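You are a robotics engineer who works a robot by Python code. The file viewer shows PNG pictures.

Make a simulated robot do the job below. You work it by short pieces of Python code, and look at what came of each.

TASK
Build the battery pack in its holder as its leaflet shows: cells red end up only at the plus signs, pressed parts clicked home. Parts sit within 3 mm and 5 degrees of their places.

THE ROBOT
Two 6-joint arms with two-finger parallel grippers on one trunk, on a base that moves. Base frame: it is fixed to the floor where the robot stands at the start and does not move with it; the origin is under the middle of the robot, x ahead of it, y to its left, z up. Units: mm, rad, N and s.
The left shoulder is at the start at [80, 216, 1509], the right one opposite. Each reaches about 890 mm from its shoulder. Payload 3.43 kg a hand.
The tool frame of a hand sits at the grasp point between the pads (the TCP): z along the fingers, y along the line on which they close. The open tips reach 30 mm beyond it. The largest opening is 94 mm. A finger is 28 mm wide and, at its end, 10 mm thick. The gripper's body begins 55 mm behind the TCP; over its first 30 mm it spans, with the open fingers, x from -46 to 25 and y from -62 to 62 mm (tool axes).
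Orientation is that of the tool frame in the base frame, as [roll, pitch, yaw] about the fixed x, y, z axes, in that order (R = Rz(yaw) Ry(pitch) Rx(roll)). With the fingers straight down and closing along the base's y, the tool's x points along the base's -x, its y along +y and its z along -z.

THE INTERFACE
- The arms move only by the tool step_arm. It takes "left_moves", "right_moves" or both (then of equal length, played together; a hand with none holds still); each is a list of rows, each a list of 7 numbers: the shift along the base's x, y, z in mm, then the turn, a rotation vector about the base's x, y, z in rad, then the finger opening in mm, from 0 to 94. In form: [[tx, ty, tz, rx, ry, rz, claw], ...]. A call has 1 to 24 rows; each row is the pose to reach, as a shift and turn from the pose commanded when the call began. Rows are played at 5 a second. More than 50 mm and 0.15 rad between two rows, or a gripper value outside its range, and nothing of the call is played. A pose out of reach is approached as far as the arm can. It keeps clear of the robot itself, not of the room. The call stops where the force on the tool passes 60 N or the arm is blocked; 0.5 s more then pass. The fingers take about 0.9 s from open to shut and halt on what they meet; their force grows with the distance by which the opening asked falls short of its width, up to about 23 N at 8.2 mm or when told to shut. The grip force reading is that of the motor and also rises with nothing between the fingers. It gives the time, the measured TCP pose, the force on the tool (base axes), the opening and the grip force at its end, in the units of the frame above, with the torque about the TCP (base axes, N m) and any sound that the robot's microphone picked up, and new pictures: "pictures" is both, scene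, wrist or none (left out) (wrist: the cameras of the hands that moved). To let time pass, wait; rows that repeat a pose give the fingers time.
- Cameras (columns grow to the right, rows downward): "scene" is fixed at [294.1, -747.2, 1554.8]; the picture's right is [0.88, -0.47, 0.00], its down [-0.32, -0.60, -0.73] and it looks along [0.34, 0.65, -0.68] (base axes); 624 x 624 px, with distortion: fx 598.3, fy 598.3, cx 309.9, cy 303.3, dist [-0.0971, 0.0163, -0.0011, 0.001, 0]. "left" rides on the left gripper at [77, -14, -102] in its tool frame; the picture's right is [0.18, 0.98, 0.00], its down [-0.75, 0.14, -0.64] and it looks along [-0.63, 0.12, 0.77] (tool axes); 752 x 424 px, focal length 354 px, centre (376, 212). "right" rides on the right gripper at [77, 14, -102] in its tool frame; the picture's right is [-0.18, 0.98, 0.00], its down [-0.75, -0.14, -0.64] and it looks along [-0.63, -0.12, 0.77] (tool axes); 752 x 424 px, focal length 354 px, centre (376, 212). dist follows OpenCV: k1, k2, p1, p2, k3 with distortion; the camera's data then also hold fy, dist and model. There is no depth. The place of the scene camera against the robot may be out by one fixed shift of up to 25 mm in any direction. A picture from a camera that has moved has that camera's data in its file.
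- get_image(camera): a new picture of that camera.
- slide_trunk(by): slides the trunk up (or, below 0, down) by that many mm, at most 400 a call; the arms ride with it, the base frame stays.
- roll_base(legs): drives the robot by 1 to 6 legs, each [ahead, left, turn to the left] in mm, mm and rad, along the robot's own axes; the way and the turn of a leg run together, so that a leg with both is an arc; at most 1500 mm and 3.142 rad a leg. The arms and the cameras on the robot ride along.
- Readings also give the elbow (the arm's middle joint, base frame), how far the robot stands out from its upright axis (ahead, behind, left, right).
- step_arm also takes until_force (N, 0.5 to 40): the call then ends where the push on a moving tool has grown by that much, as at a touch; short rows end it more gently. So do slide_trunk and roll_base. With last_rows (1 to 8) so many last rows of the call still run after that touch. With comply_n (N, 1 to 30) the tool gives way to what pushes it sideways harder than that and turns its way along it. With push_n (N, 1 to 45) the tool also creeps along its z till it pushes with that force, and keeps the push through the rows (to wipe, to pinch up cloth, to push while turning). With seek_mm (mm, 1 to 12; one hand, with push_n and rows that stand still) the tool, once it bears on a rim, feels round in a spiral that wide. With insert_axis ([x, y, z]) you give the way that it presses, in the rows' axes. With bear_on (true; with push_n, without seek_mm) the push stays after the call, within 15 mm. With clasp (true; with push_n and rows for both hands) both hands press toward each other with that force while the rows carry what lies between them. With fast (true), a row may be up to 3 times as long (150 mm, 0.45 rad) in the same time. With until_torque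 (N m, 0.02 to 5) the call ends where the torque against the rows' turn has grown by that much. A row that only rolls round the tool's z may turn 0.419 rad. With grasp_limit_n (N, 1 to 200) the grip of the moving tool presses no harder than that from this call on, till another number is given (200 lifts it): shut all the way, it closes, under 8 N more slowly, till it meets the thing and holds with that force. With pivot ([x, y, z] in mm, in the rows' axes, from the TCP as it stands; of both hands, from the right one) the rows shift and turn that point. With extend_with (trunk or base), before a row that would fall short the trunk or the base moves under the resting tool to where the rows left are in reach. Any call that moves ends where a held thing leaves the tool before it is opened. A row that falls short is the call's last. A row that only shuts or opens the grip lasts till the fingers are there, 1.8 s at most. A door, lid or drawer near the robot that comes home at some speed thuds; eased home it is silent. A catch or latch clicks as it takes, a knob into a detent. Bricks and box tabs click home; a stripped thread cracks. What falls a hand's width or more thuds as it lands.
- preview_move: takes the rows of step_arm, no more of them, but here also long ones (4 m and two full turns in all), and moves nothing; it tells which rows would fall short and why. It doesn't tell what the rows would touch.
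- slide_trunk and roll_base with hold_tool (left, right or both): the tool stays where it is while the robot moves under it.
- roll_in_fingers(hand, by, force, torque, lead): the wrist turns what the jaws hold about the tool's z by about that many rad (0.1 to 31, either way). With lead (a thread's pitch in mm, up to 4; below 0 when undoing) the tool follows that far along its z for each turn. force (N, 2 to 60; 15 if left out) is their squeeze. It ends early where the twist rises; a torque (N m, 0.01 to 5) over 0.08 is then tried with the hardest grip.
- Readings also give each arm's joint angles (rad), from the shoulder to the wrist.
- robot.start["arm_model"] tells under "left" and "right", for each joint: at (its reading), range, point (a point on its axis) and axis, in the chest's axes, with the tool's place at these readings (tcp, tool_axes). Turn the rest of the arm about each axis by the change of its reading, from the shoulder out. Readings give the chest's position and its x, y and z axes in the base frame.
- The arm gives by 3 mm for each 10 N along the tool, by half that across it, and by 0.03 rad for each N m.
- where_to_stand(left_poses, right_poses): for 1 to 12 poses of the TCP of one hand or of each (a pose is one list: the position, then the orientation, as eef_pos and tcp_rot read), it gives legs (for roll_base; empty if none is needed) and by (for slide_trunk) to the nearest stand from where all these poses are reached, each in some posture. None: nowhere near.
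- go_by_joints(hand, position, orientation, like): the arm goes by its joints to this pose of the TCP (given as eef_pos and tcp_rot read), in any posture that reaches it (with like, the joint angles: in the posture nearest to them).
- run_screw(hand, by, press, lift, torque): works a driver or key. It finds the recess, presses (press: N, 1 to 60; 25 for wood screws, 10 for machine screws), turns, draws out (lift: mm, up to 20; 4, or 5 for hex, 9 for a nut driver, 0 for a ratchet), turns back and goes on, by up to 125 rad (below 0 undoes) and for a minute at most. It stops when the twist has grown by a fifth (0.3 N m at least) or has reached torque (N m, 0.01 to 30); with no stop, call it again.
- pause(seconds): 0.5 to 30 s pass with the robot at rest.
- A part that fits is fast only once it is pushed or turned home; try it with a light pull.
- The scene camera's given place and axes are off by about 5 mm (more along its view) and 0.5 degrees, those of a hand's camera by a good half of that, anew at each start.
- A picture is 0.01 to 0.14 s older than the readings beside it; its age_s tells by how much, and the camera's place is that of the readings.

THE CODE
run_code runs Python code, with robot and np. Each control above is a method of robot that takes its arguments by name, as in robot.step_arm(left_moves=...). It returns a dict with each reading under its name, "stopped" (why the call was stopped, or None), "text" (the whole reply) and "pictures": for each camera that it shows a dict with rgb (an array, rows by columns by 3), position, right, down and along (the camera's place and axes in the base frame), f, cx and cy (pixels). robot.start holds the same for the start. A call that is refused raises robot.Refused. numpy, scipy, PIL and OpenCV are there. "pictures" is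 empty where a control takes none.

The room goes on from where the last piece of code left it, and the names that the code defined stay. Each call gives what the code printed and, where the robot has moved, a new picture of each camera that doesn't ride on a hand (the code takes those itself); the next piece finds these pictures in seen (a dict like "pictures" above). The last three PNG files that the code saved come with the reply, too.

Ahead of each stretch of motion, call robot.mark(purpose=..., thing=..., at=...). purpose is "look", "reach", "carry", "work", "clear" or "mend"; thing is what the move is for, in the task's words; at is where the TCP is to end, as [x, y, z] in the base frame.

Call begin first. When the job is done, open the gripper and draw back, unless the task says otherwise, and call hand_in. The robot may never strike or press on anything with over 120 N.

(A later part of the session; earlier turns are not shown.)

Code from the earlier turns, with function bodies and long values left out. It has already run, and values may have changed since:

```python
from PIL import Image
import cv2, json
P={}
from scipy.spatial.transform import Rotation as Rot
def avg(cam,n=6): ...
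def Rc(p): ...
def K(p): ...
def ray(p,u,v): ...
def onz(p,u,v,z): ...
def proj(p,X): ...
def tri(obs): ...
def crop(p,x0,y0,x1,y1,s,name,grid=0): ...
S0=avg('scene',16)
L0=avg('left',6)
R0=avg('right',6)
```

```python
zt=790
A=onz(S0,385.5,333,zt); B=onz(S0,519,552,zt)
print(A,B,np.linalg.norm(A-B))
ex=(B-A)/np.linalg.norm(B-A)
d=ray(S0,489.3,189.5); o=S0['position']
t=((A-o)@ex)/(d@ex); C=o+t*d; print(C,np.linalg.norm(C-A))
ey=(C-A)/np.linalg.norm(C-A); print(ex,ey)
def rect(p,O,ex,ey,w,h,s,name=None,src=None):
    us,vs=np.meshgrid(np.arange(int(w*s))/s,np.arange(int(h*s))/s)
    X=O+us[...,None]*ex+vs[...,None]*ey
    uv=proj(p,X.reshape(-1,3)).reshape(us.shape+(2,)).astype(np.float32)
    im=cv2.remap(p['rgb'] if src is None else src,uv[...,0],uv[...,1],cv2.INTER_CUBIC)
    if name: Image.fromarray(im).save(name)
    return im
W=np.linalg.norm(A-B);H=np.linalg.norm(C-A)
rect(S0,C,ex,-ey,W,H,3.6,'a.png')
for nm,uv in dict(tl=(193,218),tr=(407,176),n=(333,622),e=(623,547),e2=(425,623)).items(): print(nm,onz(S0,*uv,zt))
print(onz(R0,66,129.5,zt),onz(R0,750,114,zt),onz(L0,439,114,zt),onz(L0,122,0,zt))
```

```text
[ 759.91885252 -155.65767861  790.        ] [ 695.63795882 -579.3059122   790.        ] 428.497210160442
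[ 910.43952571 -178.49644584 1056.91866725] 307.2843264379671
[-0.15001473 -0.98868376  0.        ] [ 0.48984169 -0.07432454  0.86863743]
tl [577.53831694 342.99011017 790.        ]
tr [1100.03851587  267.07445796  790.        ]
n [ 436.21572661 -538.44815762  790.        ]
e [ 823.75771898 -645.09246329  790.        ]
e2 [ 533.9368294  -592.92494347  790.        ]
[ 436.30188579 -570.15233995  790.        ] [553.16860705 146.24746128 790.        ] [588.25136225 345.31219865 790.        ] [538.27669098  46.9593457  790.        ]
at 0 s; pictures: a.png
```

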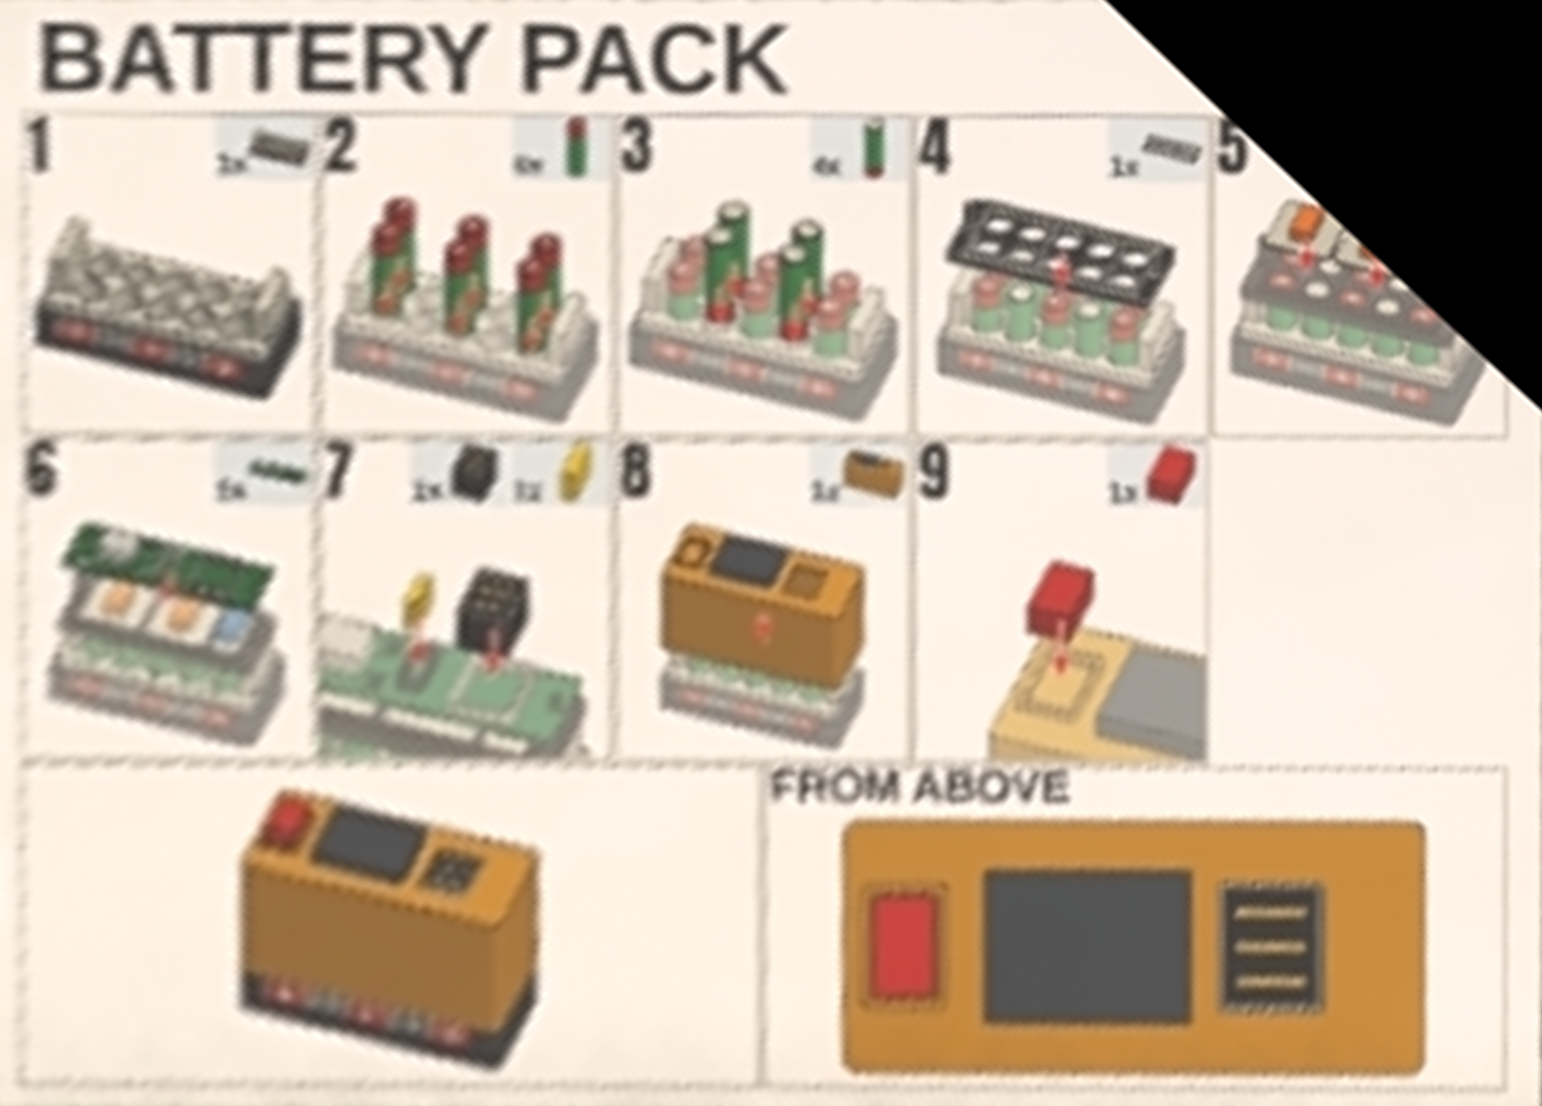

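```python
from scipy.optimize import least_squares
pts={
'n1':dict(L=(160.75,163.75),S=(263.5,244.5),R=(717.5,234.5)),
'n3':dict(L=(265.5,191.5),S=(250.8,217.8)),
'n4':dict(L=(313,204),S=(245,205.7)),
'n5':dict(L=(357.75,216.5),S=(239.7,193.7)),
'f1':dict(R=(689.5,270),S=(292,238.3)),
'f2':dict(R=(728.75,269),S=(284.7,225)),
'f3':dict(L=(257.25,232.25),S=(277.8,212.2)),
'f4':dict(L=(300.75,242.75),S=(271.3,200.5)),
'f5':dict(L=(342,252.75),S=(265.3,189)),
'rk_t':dict(L=(156.75,115),S=(258.2,272.3),R=(677.5,194)),
'rk_b':dict(L=(169.5,104.75),S=(259.3,281.5),R=(665,182)),
'rk_t2':dict(L=(384.5,182),S=(229.7,208.5)),
'plusL':dict(L=(17.75,47),S=(267.3,321.2)),
'plusR':dict(R=(484.5,178.75),S=(283.7,360.2)),
'j2nl':dict(L=(68.75,86.25),S=(270.5,300)),
'j2fl':dict(L=(83.75,167.5),S=(317.8,288.5)),
'pcb_nr':dict(L=(38.75,172.5),S=(349.8,312.3)),
'pcb_fr':dict(L=(45.5,200.25),S=(372.2,307)),
'pcb_h':dict(L=(46.25,187),S=(360,308.2)),
'hn4':dict(R=(505,233),S=(308.2,327.8)),
'hf4':dict(R=(501,247.75),S=(322.2,324.7)),
'stick':dict(R=(127.1,183.7),S=(383.05,598.4)),
'd1':dict(R=(277.5,247),S=(349.3,436.9)),
'd2':dict(R=(317,248),S=(340.9,413.1)),
'd3':dict(R=(318.5,282.25),S=(377.7,404.9)),
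'd4':dict(R=(282.75,280.75),S=(387.1,427.5)),
'tc':dict(L=(438.7,113.7),S=(192.5,217.5)),
}
def adj(p,d):
    q=dict(p); R=Rot.from_rotvec(d[3:6]).as_matrix()@Rc(p)
    U,_,Vt=np.linalg.svd(R); R=U@Vt
    q['position']=np.array(p['position'])+Rc(p).T@d[:3]; q['right'],q['down'],q['along']=R; return q
cams0=dict(S=S0,L=L0,R=R0)
names=list(pts)
X0=np.array([tri([(cams0[c],*uv) for c,uv in pts[n].items()])[0] for n in names])
def res(v):
    cs={c:adj(cams0[c],v[6*i:6*i+6]) for i,c in enumerate('SLR')}
    X=v[18:].reshape(-1,3); r=[]
    for n,x in zip(names,X):
        for c,uv in pts[n].items(): r+=list((proj(cs[c],x)[0]-uv)/0.4)
    r+=list(v[:3]/14)+list(v[3:6]/0.006)
    for i in (6,12): r+=list(v[i:i+3]/2)+list(v[i+3:i+6]/0.0035)
    ci=[names.index(n) for n in ['n1','n3','n4','n5','f1','f2','f3','f4','f5']]
    r+=list((X[ci,2]-X[ci,2].mean())/0.5)
    return np.array(r)
sol=least_squares(res,np.r_[np.zeros(18),X0.ravel()],loss='soft_l1')
print(np.round(sol.x[:18].reshape(3,6),4),sol.cost)
cs={c:adj(cams0[c],sol.x[6*i:6*i+6]) for i,c in enumerate('SLR')}
for n,x in zip(names,sol.x[18:].reshape(-1,3)): print(n,np.round(x,1),[np.round(proj(cs[c],x)[0]-uv,1) for c,uv in pts[n].items()])
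dS=sol.x[:6]; S0c,L0c,R0c=cs['S'],cs['L'],cs['R']
print(S0c['position'])
```

```text
[[-1.18350e+00 -1.49085e+01  1.11594e+01  4.10000e-03 -1.30000e-03
  -7.60000e-03]
 [ 5.19300e-01 -5.30500e-01 -1.33400e-01 -6.00000e-04 -8.00000e-04
  -3.00000e-04]
 [-5.86400e-01  5.86700e-01  2.17600e-01  2.30000e-03 -1.20000e-03
  -9.00000e-04]] 7.504995159754246
n1 [643.7  95.2 871.6] [array([-0.,  0.]), array([0.1, 0. ]), array([ 0. , -0.1])]
n3 [657.9 186.  871.6] [array([-0.,  0.]), array([-0., -0.])]
n4 [665.  231.  871.5] [array([-0.,  0.]), array([-0.1, -0.1])]
n5 [672.8 276.1 871.7] [array([0. , 0.1]), array([-0. ,  0.2])]
f1 [699.4  87.3 871.6] [array([-0.1, -0.1]), array([ 0. , -0.2])]
f2 [706.1 131.2 871.7] [array([ 0.1, -0. ]), array([0.1, 0.1])]
f3 [713.  176.9 871.6] [array([0. , 0.1]), array([-0.1,  0.2])]
f4 [720.2 221.9 871.6] [array([-0., -0.]), array([-0. , -0.1])]
f5 [727.5 267.  871.6] [array([-0.,  0.]), array([-0.1,  0.1])]
rk_t [621.1  76.3 826.7] [array([ 0.1, -0.3]), array([0.1, 0. ]), array([0. , 0.4])]
rk_b [621.5  77.3 802.7] [array([0. , 0.1]), array([-0.2,  0. ]), array([-0.1,  0. ])]
rk_t2 [657.1 301.1 826.9] [array([ 0. , -0.3]), array([ 0.4, -0.6])]
plusL [585.5 -36.9 812.7] [array([-0.,  0.]), array([-0.,  0.])]
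plusR [ 570.8 -131.4  811.9] [array([-0.1, -0.1]), array([ 0.1, -0.2])]
j2nl [609.9   0.9 821.6] [array([-0. ,  0.1]), array([-0.2,  0.2])]
j2fl [699.7 -13.7 822.8] [array([-0.,  0.]), array([-0. ,  0.1])]
pcb_nr [729.8 -80.1 805.2] [array([ 0. , -0.2]), array([ 0.2, -0.3])]
pcb_fr [771.8 -88.5 805.4] [array([0. , 0.1]), array([-0.1,  0.1])]
pcb_h [750.7 -80.2 805. ] [array([-0. ,  0.1]), array([-0.1,  0.1])]
hn4 [ 625.1 -116.   847.3] [array([0.1, 0.1]), array([-0. ,  0.2])]
hf4 [ 649.9 -119.3  846.1] [array([0., 0.]), array([-0.,  0.])]
stick [ 504.7 -533.1  808.3] [array([0.1, 0.2]), array([-0.1,  0.1])]
d1 [ 559.7 -354.9  888.3] [array([-0.1, -0.3]), array([ 0.2, -0.4])]
d2 [ 569.2 -316.2  887.8] [array([-0. , -0.1]), array([ 0. , -0.1])]
d3 [ 620.3 -329.6  889.4] [array([-0., -0.]), array([ 0., -0.])]
d4 [ 610.6 -367.6  889.4] [array([0.1, 0.1]), array([-0.1,  0.1])]
tc [582.2 342.3 801.8] [array([-0.,  0.]), array([-0.1,  0.1])]
[ 301.63960603 -730.44806205 1558.07256922]
at 0 s; pictures: none, as the robot has not moved
```

```python
zt=802
def topview(p,z,x0,x1,y0,y1,s,name,grid=20,ang=0,O=(0,0)):
    # picture up = +x, left = +y (in a frame turned by ang about O)
    c,sn=np.cos(ang),np.sin(ang); EX=np.array([c,sn,0]); EY=np.array([-sn,c,0])
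    o=np.array([O[0],O[1],z])+x1*EX+y1*EY
    im=rect(p,o,-EY,-EX,y1-y0,x1-x0,s).copy()
    if grid:
        for x in np.arange(np.ceil(x0/grid)*grid,x1,grid):
            Y=int(round((x1-x)*s)); cv2.putText(im,str(int(x)),(2,Y+4),0,0.4,(255,0,255),1)
            for y in np.arange(np.ceil(y0/grid)*grid,y1,grid):
                cv2.drawMarker(im,(int(round((y1-y)*s)),Y),(255,0,255),0,5,1)
        for y in np.arange(np.ceil(y0/grid)*grid,y1,grid):
            cv2.putText(im,str(int(y)),(int((y1-y)*s)-12,12),0,0.4,(255,0,255),1)
    if name: Image.fromarray(im).save(name)
    return im
topview(S0c,zt,400,1120,-660,380,1.4,'a.png',50)
topview(L0c,zt,500,1120,-200,380,2,'b.png',50)
for nm,(p,uv,z) in dict(orange2=(L0c,(56,298),zt+14),conn=(L0c,(20,238),zt+24),fuse=(L0c,(119,131),zt+18),orange1=(S0c,(447,511),zt+14),red=(S0c,(397.5,531),zt+12),blue=(R0c,(372.5,172.5),zt+14),frame=(S0c,(391,259),zt+10),pcb=(S0c,(348,286),zt+2)).items(): print(nm,np.round(onz(p,*uv,z)))
A=onz(S0c,385.5,333,zt); B=onz(S0c,519,552,zt); ex=(B-A)/np.linalg.norm(B-A); d=ray(S0c,489.3,189.5); o=S0c['position']; C=o+d*((A-o)@ex)/(d@ex); print(A,B,C)
```

```text
orange2 [ 960. -137.  816.]
conn [ 821. -122.  826.]
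fuse [650.  32. 820.]
orange1 [ 641. -480.  816.]
red [ 567. -470.  814.]
blue [ 537. -253.  816.]
frame [875.   4. 812.]
pcb [764. -17. 804.]
[ 758.93651225 -152.35313284  802.        ] [ 693.64727445 -568.54892837  802.        ] [ 908.04380637 -175.74381023 1064.06871262]
at 0 s; pictures: a.png, b.png
```

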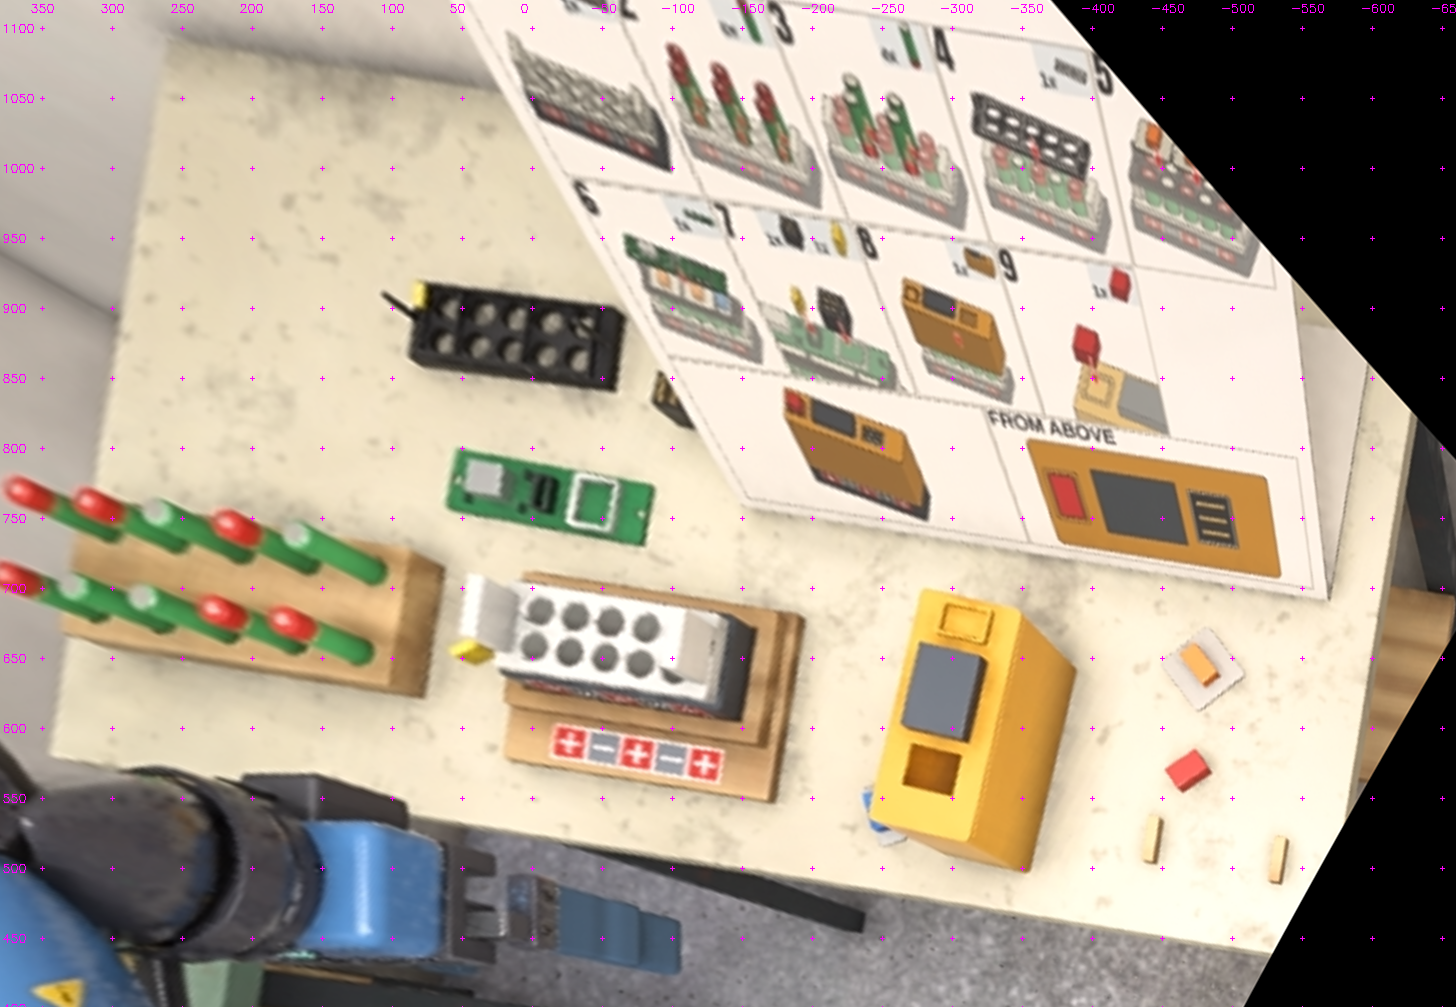

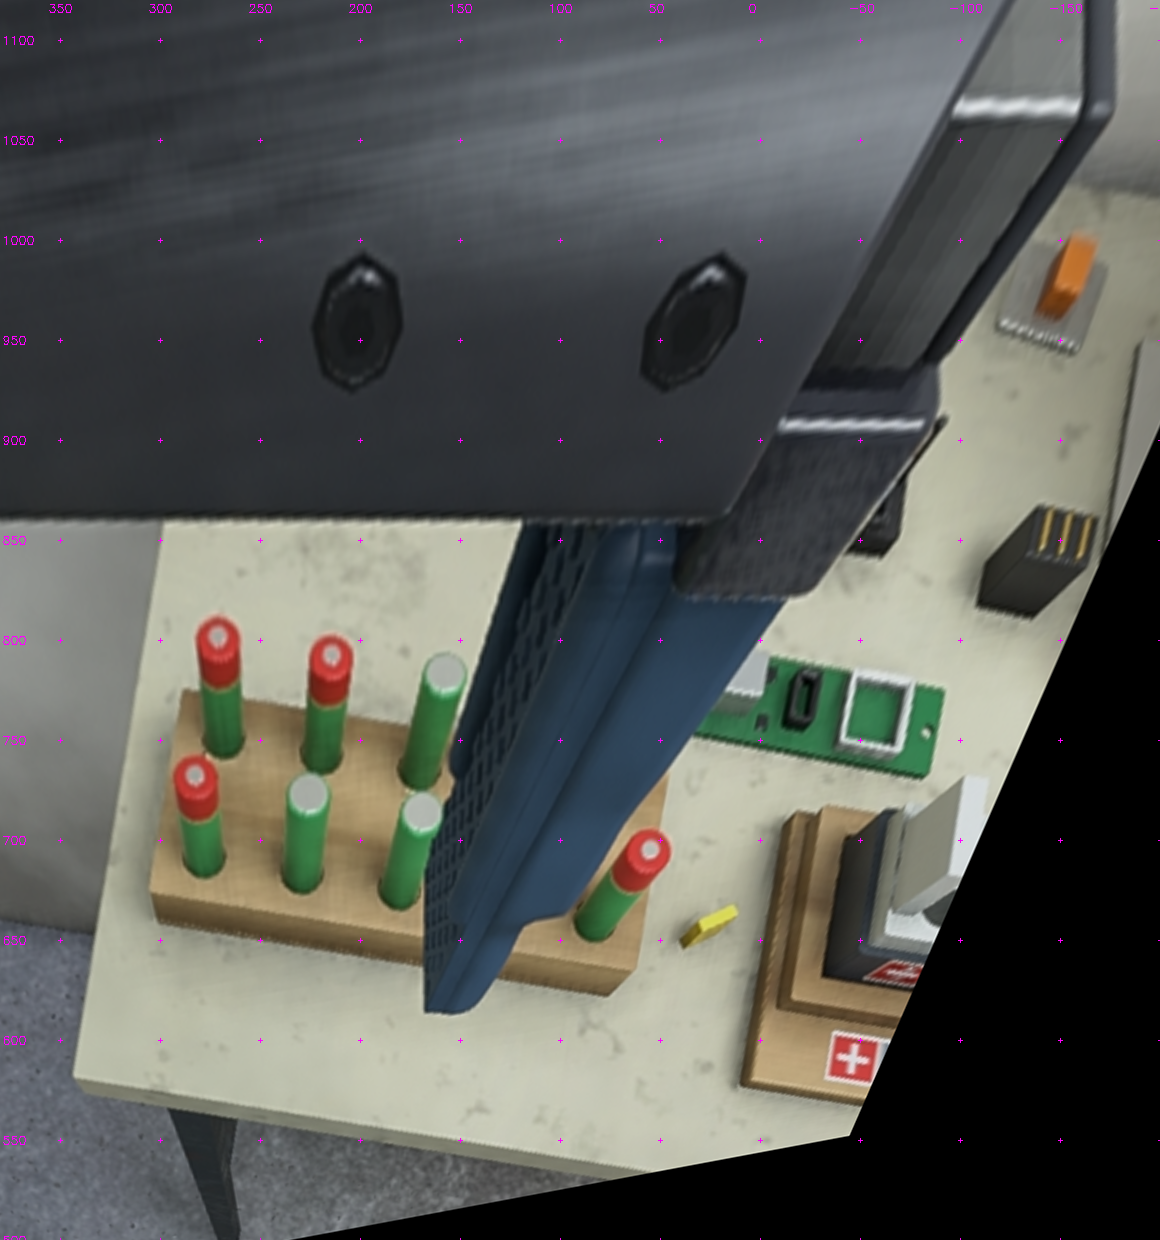

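```python
for z in (200,300,400):
    print(z,[np.round(onz(S0c,u,v,z)[:2]) for u,v in [(158,600),(150,555),(125,505),(100,470),(70,463),(30,475),(115,495),(118,612)]])
print('leg feet',onz(S0c,250,436,0),onz(R0c,574,10,0),onz(R0c,274,18,0),onz(L0c,380,3,0))
print('shelf',[ (z,np.round(onz(S0c,547,580,z)),np.round(onz(S0c,567,613,z)),np.round(onz(S0c,452,620,z))) for z in (150,300,450)])
AM=robot.start['arm_model']
def fk(h,q):
    m=AM[h]; R=np.eye(3); t=np.zeros(3); P=[]
    for i in range(7):
        p=np.array(m['point'][i]); P.append(R@p+t)
        a=np.array(m['axis'][i])
        if np.linalg.norm(a)<.5: continue
        Ri=Rot.from_rotvec(a/np.linalg.norm(a)*(q[i]-m['at'][i])).as_matrix()
        t=t+R@(p-Ri@p); R=R@Ri
    return R@np.array(m['tcp'])+t, R@np.array(m['tool_axes']).T, P
def ik(h,pos,Rm,chest,q0=None):
    # chest=(x,y,z,heading)
    Rz=Rot.from_euler('z',chest[3]).as_matrix()
    p=Rz.T@(np.array(pos)-chest[:3]); Rt=Rz.T@Rm
    idx=[0,1,3,4,5,6]; rg=np.array(AM[h]['range'])[idx]
    def f(v):
        q=np.zeros(7); q[idx]=v; a,b,_=fk(h,q)
        return np.r_[a-p,300*Rot.from_matrix(b@Rt.T).as_rotvec()]
    best=None
    for j7 in ([0,1.5,-1.5] if q0 is None else [None]):
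        s0=np.array(AM[h]['at'] if q0 is None else q0,float)[idx]
        if j7 is not None: s0[-1]=j7
        s=least_squares(f,np.clip(s0,rg[:,0]+1e-3,rg[:,1]-1e-3),bounds=(rg[:,0],rg[:,1]))
        if best is None or s.cost<best.cost: best=s
        if s.cost<.01: break
    q=np.zeros(7); q[idx]=best.x
    return q,np.sqrt(2*best.cost),[Rz@x+chest[:3] for x in fk(h,q)[2]]
Rdown=np.diag([-1.,1,-1])
def Rz(a): return Rot.from_euler('z',a).as_matrix()
def Rd(yaw_deg): return Rz(np.radians(yaw_deg))@Rdown
TA=-9.1
tests=[('left',(643,95,890),TA),('left',(643,95,990),TA),('left',(728,267,890),TA),('left',(640,-130,990),TA),('left',(640,-30,990),TA),('left',(870,5,833),TA+90),('left',(760,-17,833),TA+90),('left',(825,-122,840),TA),('left',(955,-140,835),TA),('left',(650,32,835),TA),('right',(641,-480,835),TA),('right',(537,-253,835),TA),('right',(567,-470,833),TA),('right',(640,-85,1040),TA+90),('right',(590,-340,880),TA)]
for b in [(170,-100),(200,-130)]:
  for h,p,y in tests:
    ok=[z for z in range(1200,1520,30) if ik(h,p,Rd(y),np.array([b[0],b[1],z,np.radians(TA)]))[1]<1]
    print(b,h,p,(min(ok),max(ok)) if ok else None)
```

```text
200 [array([ 228., -142.]), array([245., -34.]), array([230., 118.]), array([199., 246.]), array([133., 303.]), array([ 29., 316.]), array([215., 157.]), array([ 140., -128.])]
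300 [array([ 233., -186.]), array([249., -85.]), array([235.,  56.]), array([207., 174.]), array([145., 227.]), array([ 49., 239.]), array([221.,  91.]), array([ 152., -172.])]
400 [array([ 239., -229.]), array([ 253., -137.]), array([240.,  -7.]), array([214., 102.]), array([157., 151.]), array([ 69., 161.]), array([228.,  26.]), array([ 164., -216.])]
leg feet [ 6.32252907e+02  2.90706647e+02 -2.27373675e-13] [633.5787374 307.2541823   0.       ] [ 494.84835847 -538.74529582    0.        ] [624.10070492 299.12777568   0.        ]
shelf [(150, array([1043., -515.,  150.]), array([1030., -596.,  150.]), array([ 792., -476.,  150.])), (300, array([ 964., -538.,  300.]), array([ 952., -611.,  300.]), array([ 740., -503.,  300.])), (450, array([ 885., -561.,  450.]), array([ 875., -625.,  450.]), array([ 688., -530.,  450.]))]
(170, -100) left (643, 95, 890) (1380, 1500)
(170, -100) left (643, 95, 990) (1470, 1500)
(170, -100) left (728, 267, 890) (1320, 1500)
(170, -100) left (640, -130, 990) (1440, 1500)
(170, -100) left (640, -30, 990) (1470, 1500)
(170, -100) left (870, 5, 833) (1200, 1350)
(170, -100) left (760, -17, 833) (1260, 1500)
(170, -100) left (825, -122, 840) (1200, 1380)
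(170, -100) left (955, -140, 835) None
(170, -100) left (650, 32, 835) (1320, 1500)
(170, -100) right (641, -480, 835) (1290, 1500)
(170, -100) right (537, -253, 835) (1320, 1500)
(170, -100) right (567, -470, 833) (1320, 1500)
(170, -100) right (640, -85, 1040) (1470, 1500)
(170, -100) right (590, -340, 880) (1350, 1500)
(200, -130) left (643, 95, 890) (1380, 1500)
(200, -130) left (643, 95, 990) (1470, 1500)
(200, -130) left (728, 267, 890) (1350, 1500)
(200, -130) left (640, -130, 990) (1470, 1500)
(200, -130) left (640, -30, 990) (1470, 1500)
(200, -130) left (870, 5, 833) (1200, 1410)
(200, -130) left (760, -17, 833) (1290, 1500)
(200, -130) left (825, -122, 840) (1230, 1440)
(200, -130) left (955, -140, 835) None
(200, -130) left (650, 32, 835) (1320, 1500)
(200, -130) right (641, -480, 835) (1290, 1500)
(200, -130) right (537, -253, 835) (1320, 1500)
(200, -130) right (567, -470, 833) (1320, 1500)
(200, -130) right (640, -85, 1040) (1470, 1500)
(200, -130) right (590, -340, 880) (1350, 1500)
at 0 s; pictures: none, as the robot has not moved
```

```python
def show(r,keys=None):
    for k,v in r.items():
        if k in ('text','pictures','arm_model','chest axes'): continue
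        if keys is None or any(s in k for s in keys): print(k,v)
robot.mark(purpose='reach',thing='cells in the rack',at=[794,71,1038])
r=robot.roll_base(legs=[[243,-100,np.radians(-9.1)-0.003]])
print(r['text'])
L1=avg('left',4); R1=avg('right',4)
crop(L1,0,0,752,424,2,'a.png'); crop(R1,0,0,752,424,2,'b.png')
```

```text
time_s: 3.3
left_eef_pos: [793.7, 57.7, 1038.4]
left_tcp_rot: [-3.14, -0.001, 2.974]
left_ft_force: [-0.9, -0.7, 0.0]
left_ft_torque: [0.0, 0.01, 0.03]
left_opening: 94.1
left_gripper_force: 0.1
left_joint angles: [0.115, 0.271, 0.0, 1.649, 0.0, -1.922, -0.115]
left_elbow: [481.8, 72.6, 1169.5]
right_eef_pos: [596.2, -406.4, 1038.0]
right_tcp_rot: [-3.141, -0.002, 2.974]
right_ft_force: [-0.9, -0.6, -0.1]
right_ft_torque: [0.01, 0.04, 0.02]
right_opening: 94.0
right_gripper_force: 0.0
right_joint angles: [0.024, -0.049, 0.0, 2.051, 0.0, -2.002, -0.024]
right_elbow: [295.5, -346.8, 1145.8]
trunk travel left (down, up): [-840.0, 0.0]
robot x, y, heading: [235.9, -121.1, -0.165]
stands out: [568.0, 404.0, 353.0, 373.0]
chest position: [237.1, -118.4, 1508.5]
chest axes: [[0.9861, -0.1663, -0.0011], [0.1663, 0.9861, 0.0003], [0.001, -0.0005, 1.0]]
at 3 s; pictures: scene, a.png, b.png
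```

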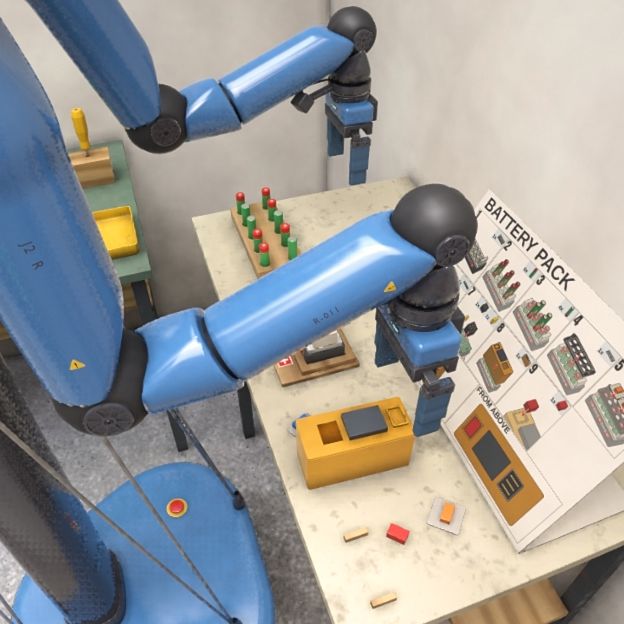

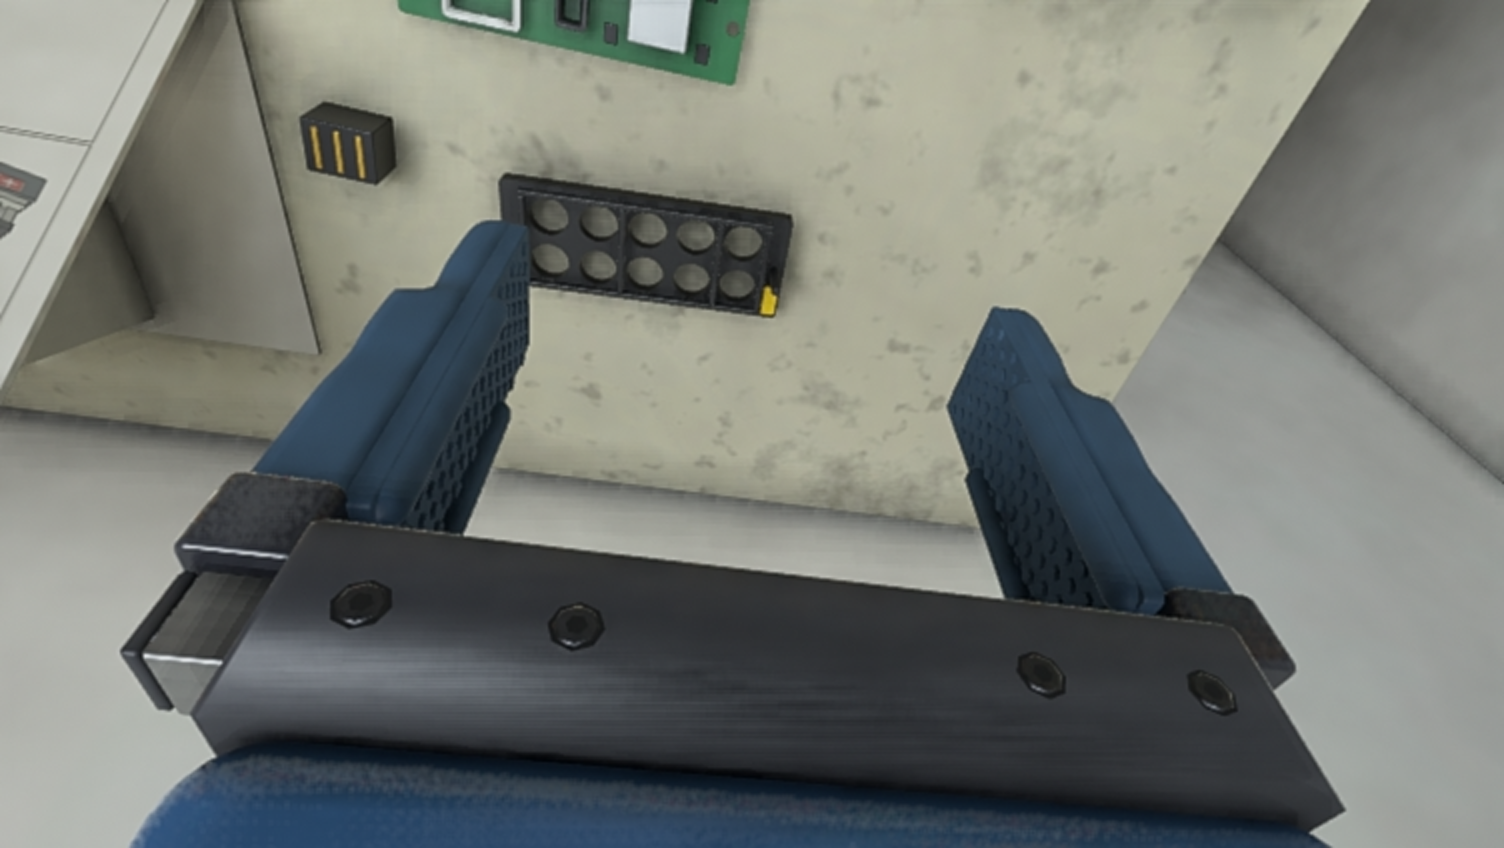

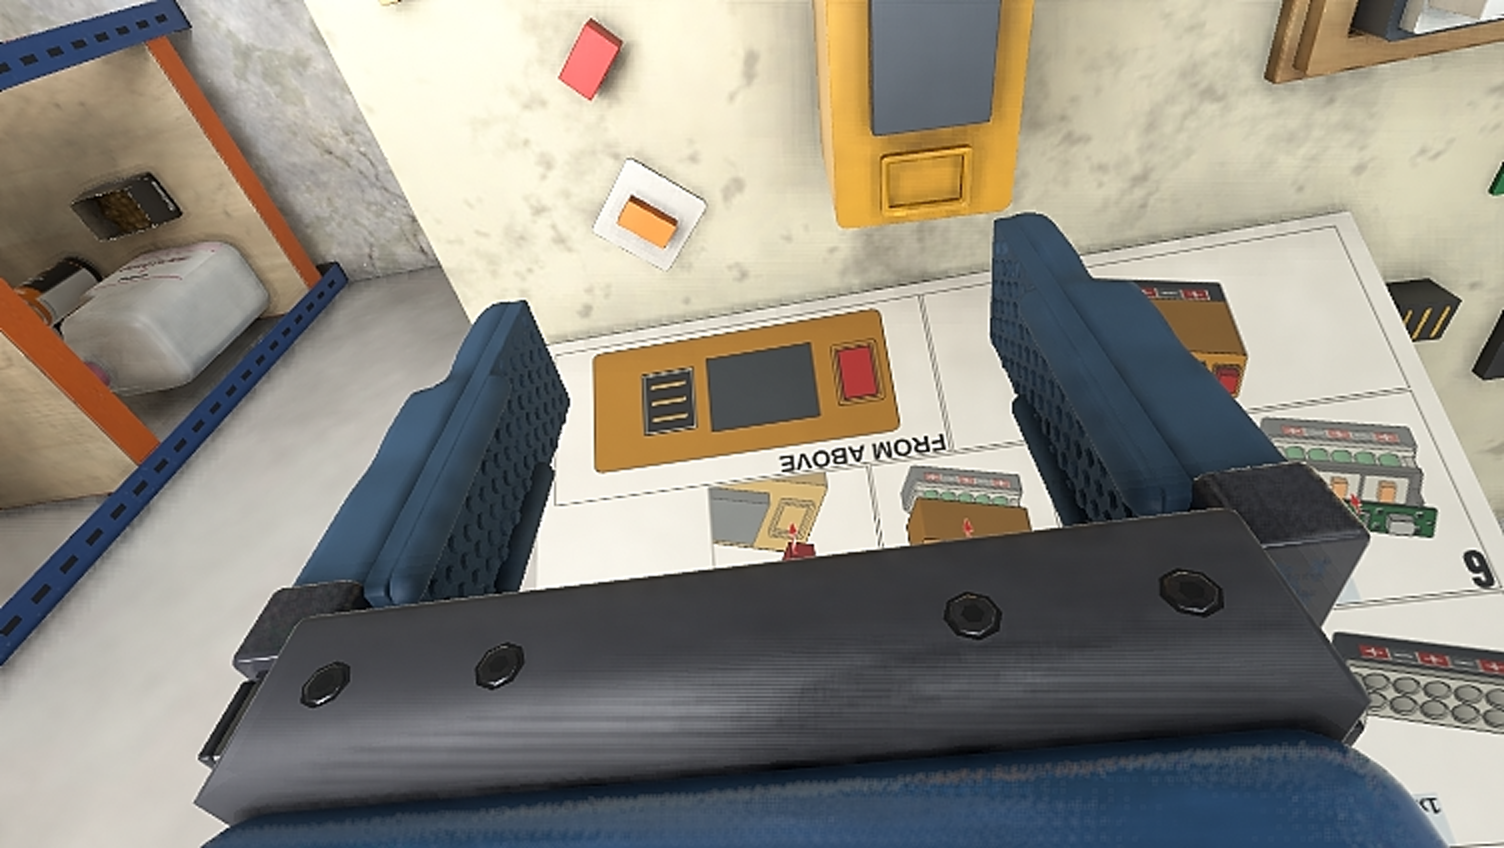

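```python
ST=r
def pose(h,r=None):
    r=ST if r is None else r
    return np.array(r[h+'_eef_pos'],float),Rot.from_euler('xyz',r[h+'_tcp_rot']).as_matrix()
def chest(r=None):
    r=ST if r is None else r
    a=r['chest axes'][0]; return np.r_[r['chest position'],np.arctan2(a[1],a[0])]
def Ry(a): return Rot.from_euler('y',a).as_matrix()
def Rx(a): return Rot.from_euler('x',a).as_matrix()
def Rt(yaw,tilt): return Rz(np.radians(yaw))@Ry(-np.radians(tilt))@Rdown   # tilt forward
NOM={}
for h,p in (('left',L1),('right',R1)):
    t,R=pose(h); NOM[h]=(R.T@(p['position']-t),Rc(p)@R); print(h,NOM[h])
def fakecam(h,t,R):
    M=NOM[h][1]@R.T
    return dict(position=np.array(t)+R@NOM[h][0],right=M[0],down=M[1],along=M[2],f=354.,cx=376.,cy=212.)
def dense(p0,R0,g0,wps,blend):
    # polyline with rounded corners; returns samples of pos, rotation, opening
    Ps=[np.array(p0,float)];Rs=[R0];Gs=[g0]
    for w in wps:
        Ps.append(np.array(w[0],float)); Rs.append(Rs[-1] if len(w)<2 or w[1] is None else w[1]); Gs.append(Gs[-1] if len(w)<3 or w[2] is None else w[2])
    V=np.array([np.r_[p-Ps[0],Rot.from_matrix(R@R0.T).as_rotvec()*300,g] for p,R,g in zip(Ps,Rs,Gs)])
    out=[V[0]]
    for i in range(1,len(V)-1):
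        a,b,c=V[i-1],V[i],V[i+1]; la=np.linalg.norm((b-a)[:3]); lc=np.linalg.norm((c-b)[:3])
        bl=blend[i-1] if hasattr(blend,'__len__') else blend
        s=b+(a-b)*min(bl/max(la,1e-6),.5); e=b+(c-b)*min(bl/max(lc,1e-6),.5)
        for u in np.linspace(0,1,12): out.append((1-u)**2*s+2*u*(1-u)*b+u*u*e)
    out.append(V[-1]); return np.array(out)
def rows_for(h,wps,v=40,n=None,blend=30,g0=None):
    p0,R0=pose(h); g0=GR[h] if g0 is None else g0
    D=dense(p0,R0,g0,wps,blend); d=np.diff(D,axis=0)
    seg=np.maximum(np.maximum(np.linalg.norm(d[:,:3],axis=1),np.linalg.norm(d[:,3:6],axis=1)),1e-6+np.abs(d[:,6])*.05)
    s=np.r_[0,np.cumsum(seg)]; Ltot=s[-1]
    def prof(n):
        w=np.ones(n)
        if n>=2: w[0]=.6; w[-1]=.45
        if n>=5: w[0]=.45;w[1]=.85; w[-1]=.3; w[-2]=.7
        return w/w.sum()
    if n is None:
        n=1
        while prof(n).max()*Ltot>v: n+=1
    u=np.cumsum(prof(n))*Ltot
    rows=np.stack([np.interp(u,s,D[:,k]) for k in range(7)],1); rows[:,3:6]/=300
    rows[:,6]=np.clip(rows[:,6],0,94)
    return rows
GR=dict(left=94.,right=94.)
def brief(r,hs=('left','right')):
    for h in hs:
        print(h,'t',r['time_s'],'pos',r[h+'_eef_pos'],'rot',r[h+'_tcp_rot'],'F',r[h+'_ft_force'],'T',r[h+'_ft_torque'],'open',r[h+'_opening'],'grip',r[h+'_gripper_force'])
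    ex={k:v for k,v in r.items() if k not in robot.start}
    if r['stopped'] or ex: print('  stopped:',r['stopped'],ex)
    ls=[l for l in r['text'].split('\n') if l.split(':')[0] not in r]
    if ls: print('  ',ls)
def step(h,rows,**kw):
    global ST
    rows=np.array(rows,float)
    r=robot.step_arm(**{h+'_moves':rows.tolist()},**kw); ST=r; GR[h]=float(rows[-1,6]); brief(r,(h,)); return r
def go(h,wps,v=40,n=None,blend=30,**kw):
    return step(h,rows_for(h,wps,v,n,blend),**kw)
def go2(wl,wr,v=40,blend=30,**kw):
    global ST
    n=max(len(rows_for('left',wl,v,None,blend)),len(rows_for('right',wr,v,None,blend)))
    a=rows_for('left',wl,v,n,blend); b=rows_for('right',wr,v,n,blend)
    r=robot.step_arm(left_moves=a.tolist(),right_moves=b.tolist(),**kw); ST=r; GR['left']=a[-1,6]; GR['right']=b[-1,6]; brief(r); return r
def snap(h,n=4):
    p=avg(h,n); p['tcp']=pose(h); p['hand']=h; p['opening']=ST[h+'_opening']; return p
for p,h in ((L1,'left'),(R1,'right')): p['tcp']=pose(h); p['hand']=h
for p,h in ((L0,'left'),(R0,'right')): p['tcp']=pose(h,robot.start); p['hand']=h
LA,LB,LC=A,B,C; lex=(LB-LA)/np.linalg.norm(LB-LA); ley=(LA-LC)/np.linalg.norm(LA-LC)
LW,LH=np.linalg.norm(LB-LA),np.linalg.norm(LA-LC)
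tex=rect(S0c,LC,lex,ley,LW,LH,2)
def simview(h,t,R,base):
    c=fakecam(h,t,R); q=proj(c,[LC,LC+lex*LW,LB,LA]).astype(np.float32)
    Hm=cv2.getPerspectiveTransform(np.float32([[0,0],[LW*2,0],[LW*2,LH*2],[0,LH*2]]),q)
    w=cv2.warpPerspective(tex,Hm,(752,424)); return (w*.6+base['rgb']*.4).astype(np.uint8)
ims=[]
for t,yaw,tl in [((660,-490,1040),5,45),((690,-490,1060),12,42),((700,-470,1060),5,45),((700,-490,1050),15,48)]:
    ims.append(simview('right',t,Rt(yaw,tl),R1)); q,e,Pj=ik('right',t,Rt(yaw,tl),chest()); print(np.round(q,2),e,np.round(Pj[3]),np.round(Pj[5]),proj(S0c,[Pj[3],Pj[5]]).round())
Image.fromarray(np.vstack([np.hstack(ims[:2]),np.hstack(ims[2:])])).save('a.png')
crop(L1,130,0,420,180,5,'b.png',20)
```

```text
left (array([  78.68401262,  -14.06559531, -102.09909494]), array([[ 0.18620095,  0.98250299, -0.00257859],
       [-0.75362126,  0.14108661, -0.64207946],
       [-0.63041905,  0.12153869,  0.76667737]]))
right (array([  78.92317537,   15.62841738, -101.55163691]), array([[-1.84437605e-01,  9.82835894e-01, -9.51357056e-04],
       [-7.53096874e-01, -1.41926352e-01, -6.42523478e-01],
       [-6.31587841e-01, -1.17803925e-01,  7.66308309e-01]]))
[ 0.42 -0.19  0.    2.    0.5  -1.19 -0.72] 2.4503840121998086e-11 [ 252. -326. 1146.] [ 516. -503. 1185.] [[ 50. 384.]
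 [413. 384.]]
[ 0.4  -0.06  0.    1.96  0.5  -1.36 -0.74] 3.1055072776641313e-12 [ 292. -352. 1145.] [ 556. -519. 1212.] [[100. 389.]
 [471. 356.]]
[ 0.3  -0.12  0.    1.99  0.41 -1.2  -0.57] 3.4046322743761194e-13 [ 275. -342. 1144.] [ 556. -483. 1205.] [[ 80. 388.]
 [442. 333.]]
[ 0.43 -0.07  0.    1.89  0.63 -1.26 -0.88] 2.315603517743643e-13 [ 291. -352. 1145.] [ 553. -529. 1187.] [[ 99. 389.]
 [471. 387.]]
at 3 s; pictures: a.png, b.png
```

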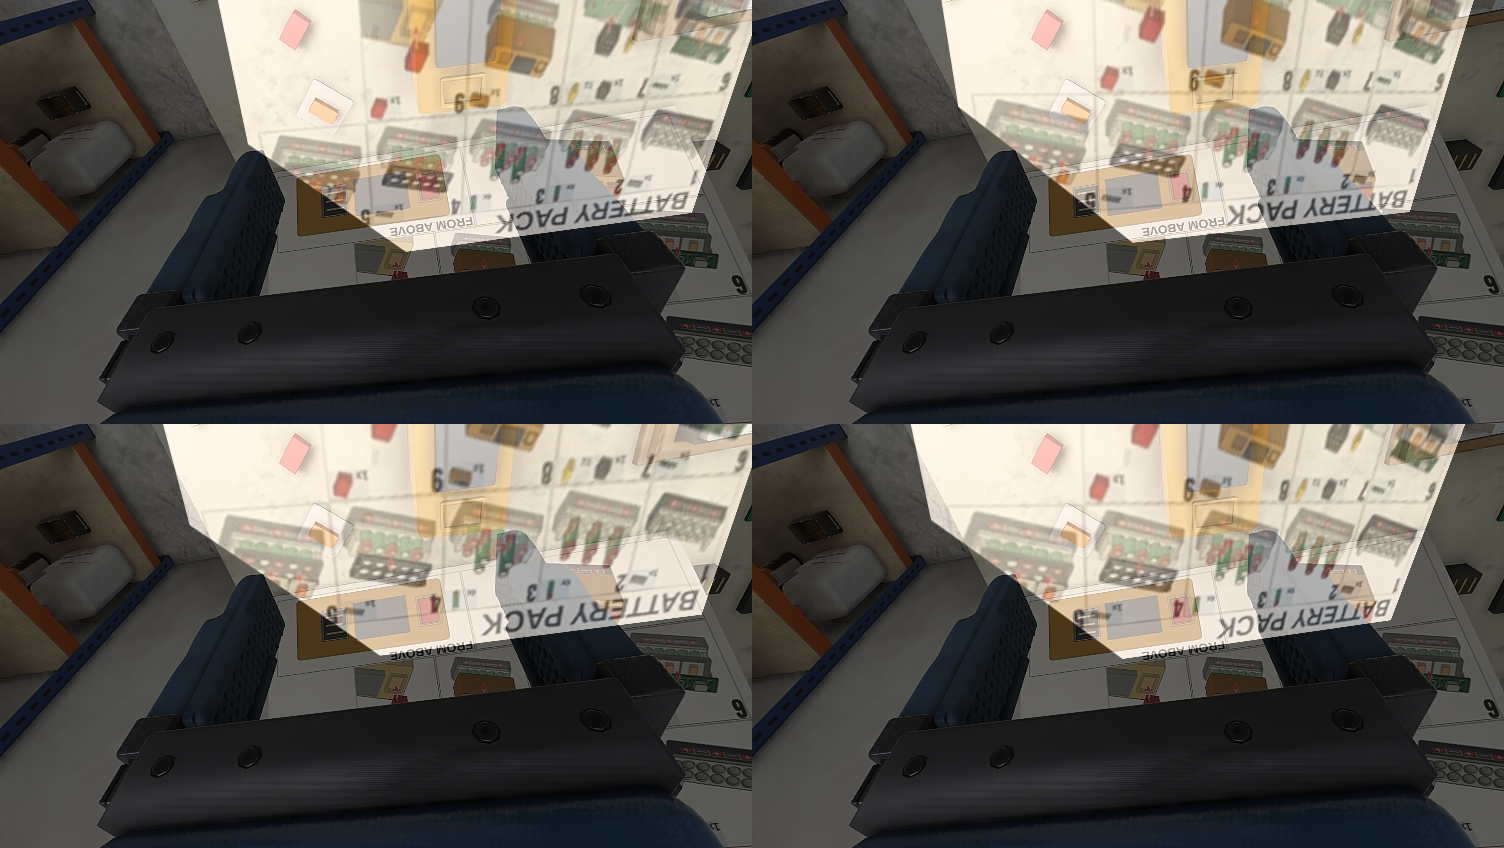

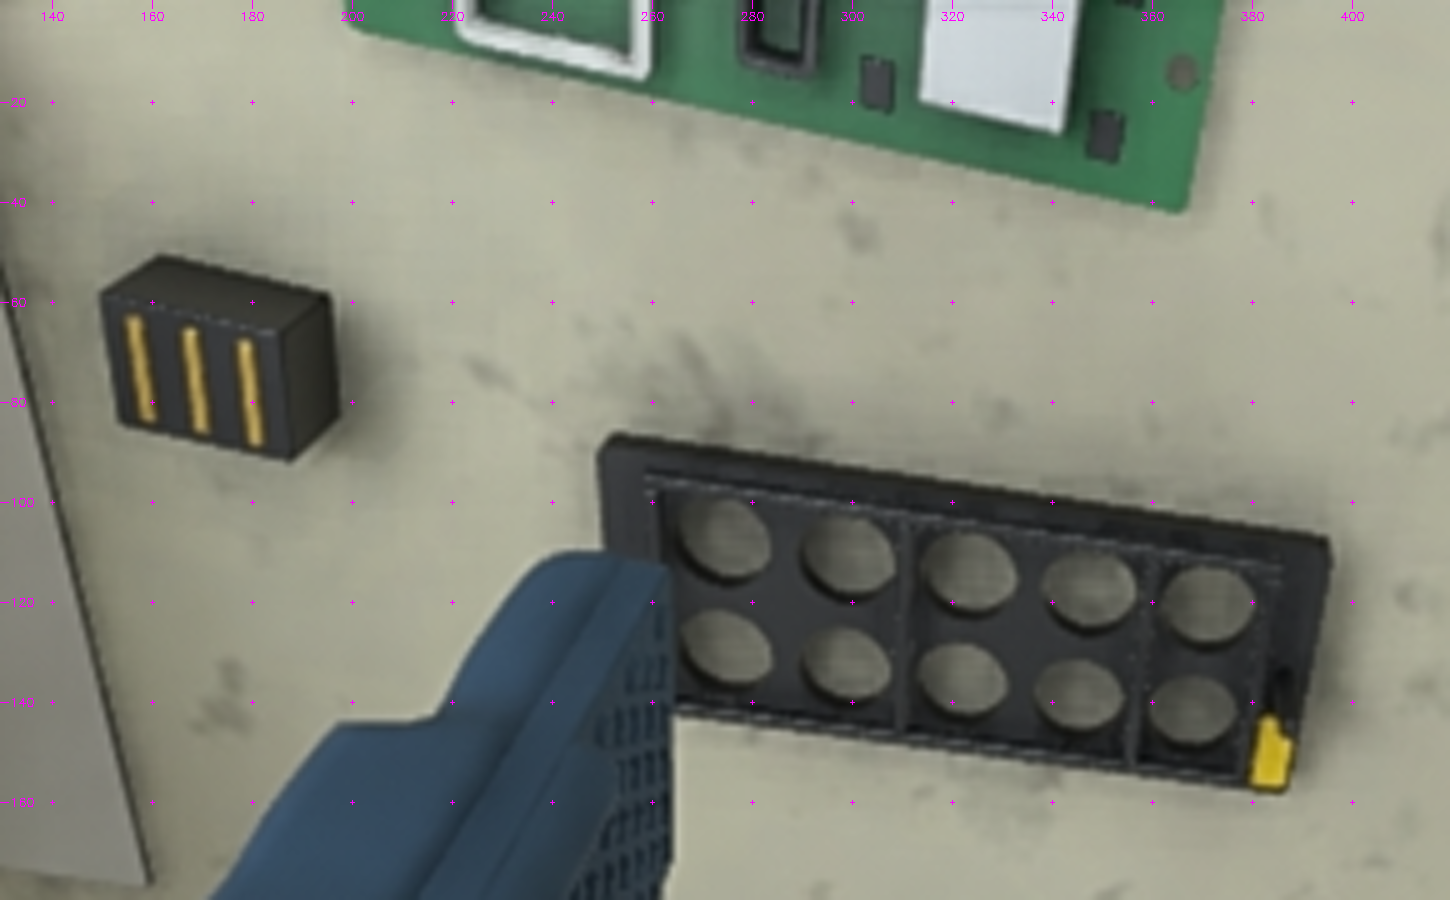

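```python
r=robot.get_image(camera='left'); print([k for k in r if k!='text']); print(r['text'])
if 'left_eef_pos' in r: ST=r
else:
    # recover the resting tool poses from the cameras' own data
    pass
for h,p in (('left',L0),('right',R0)):
    t,R=pose(h,robot.start); NOM[h]=(R.T@(p['position']-t),Rc(p)@R); print(h,NOM[h])
def tcp_from_cam(h,p):
    R=Rc(p).T@NOM[h][1]; U,_,Vt=np.linalg.svd(R); R=U@Vt
    return np.array(p['position'])-R@NOM[h][0],R
print(tcp_from_cam('left',L1)[0],pose('left')[0],tcp_from_cam('right',R1)[0],pose('right')[0])
L1['tcp']=tcp_from_cam('left',L1); R1['tcp']=tcp_from_cam('right',R1)
robot.mark(purpose='reach',thing='first red-up cell (right hand to wait by the leaflet)',at=[643,95,985])
r=go2([((643.5,95,985),Rd(TA),38)],[((690,-490,1055),Rt(12,44),94)],v=36)
L2=snap('left'); R2=snap('right',8)
crop(L2,0,0,752,424,2,'a.png'); 
Image.fromarray(cv2.resize(R2['rgb'][:260,180:][::-1,::-1],None,fx=3,fy=3,interpolation=cv2.INTER_CUBIC)).save('b.png')
print(tcp_from_cam('left',L2)[0],pose('left')[0])
```

```text
['stopped', 'taken', 'pictures']
taken
left (array([  75.47346621,  -16.78084976, -102.29007273]), array([[ 0.18486535,  0.98270564, -0.0022824 ],
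       [-0.75447655,  0.14052188, -0.64108339],
       [-0.62970999,  0.1202579 ,  0.76742886]]))
right (array([  77.88859825,   15.18796709, -102.47176156]), array([[-1.85682075e-01,  9.82589889e-01,  7.85936755e-04],
       [-7.54656752e-01, -1.41985959e-01, -6.40603554e-01],
       [-6.29261867e-01, -1.19486214e-01,  7.67881037e-01]]))
[ 791.10590974   61.05204149 1038.30274261] [ 793.7   57.7 1038.4] [ 595.5869661  -405.62410186 1037.27847575] [ 596.2 -406.4 1038. ]
left t 5.9 pos [642.6, 95.5, 985.7] rot [-3.141, 0.0, 2.98] F [0.3, -0.8, 0.0] T [0.0, 0.01, -0.04] open 43.2 grip 0.2
right t 5.9 pos [689.8, -489.1, 1055.6] rot [-3.139, 0.768, -2.929] F [0.1, 0.9, 0.3] T [-0.01, 0.0, 0.01] open 94.0 grip 0.1
  stopped: None {"left joints allow a turn about the tool's z of": [2.793, -3.142], "right joints allow a turn about the tool's z of": [3.665, -2.094]}
[641.50700539  98.62905071 985.76591829] [642.6  95.5 985.7]
at 6 s; pictures: scene, a.png, b.png
```

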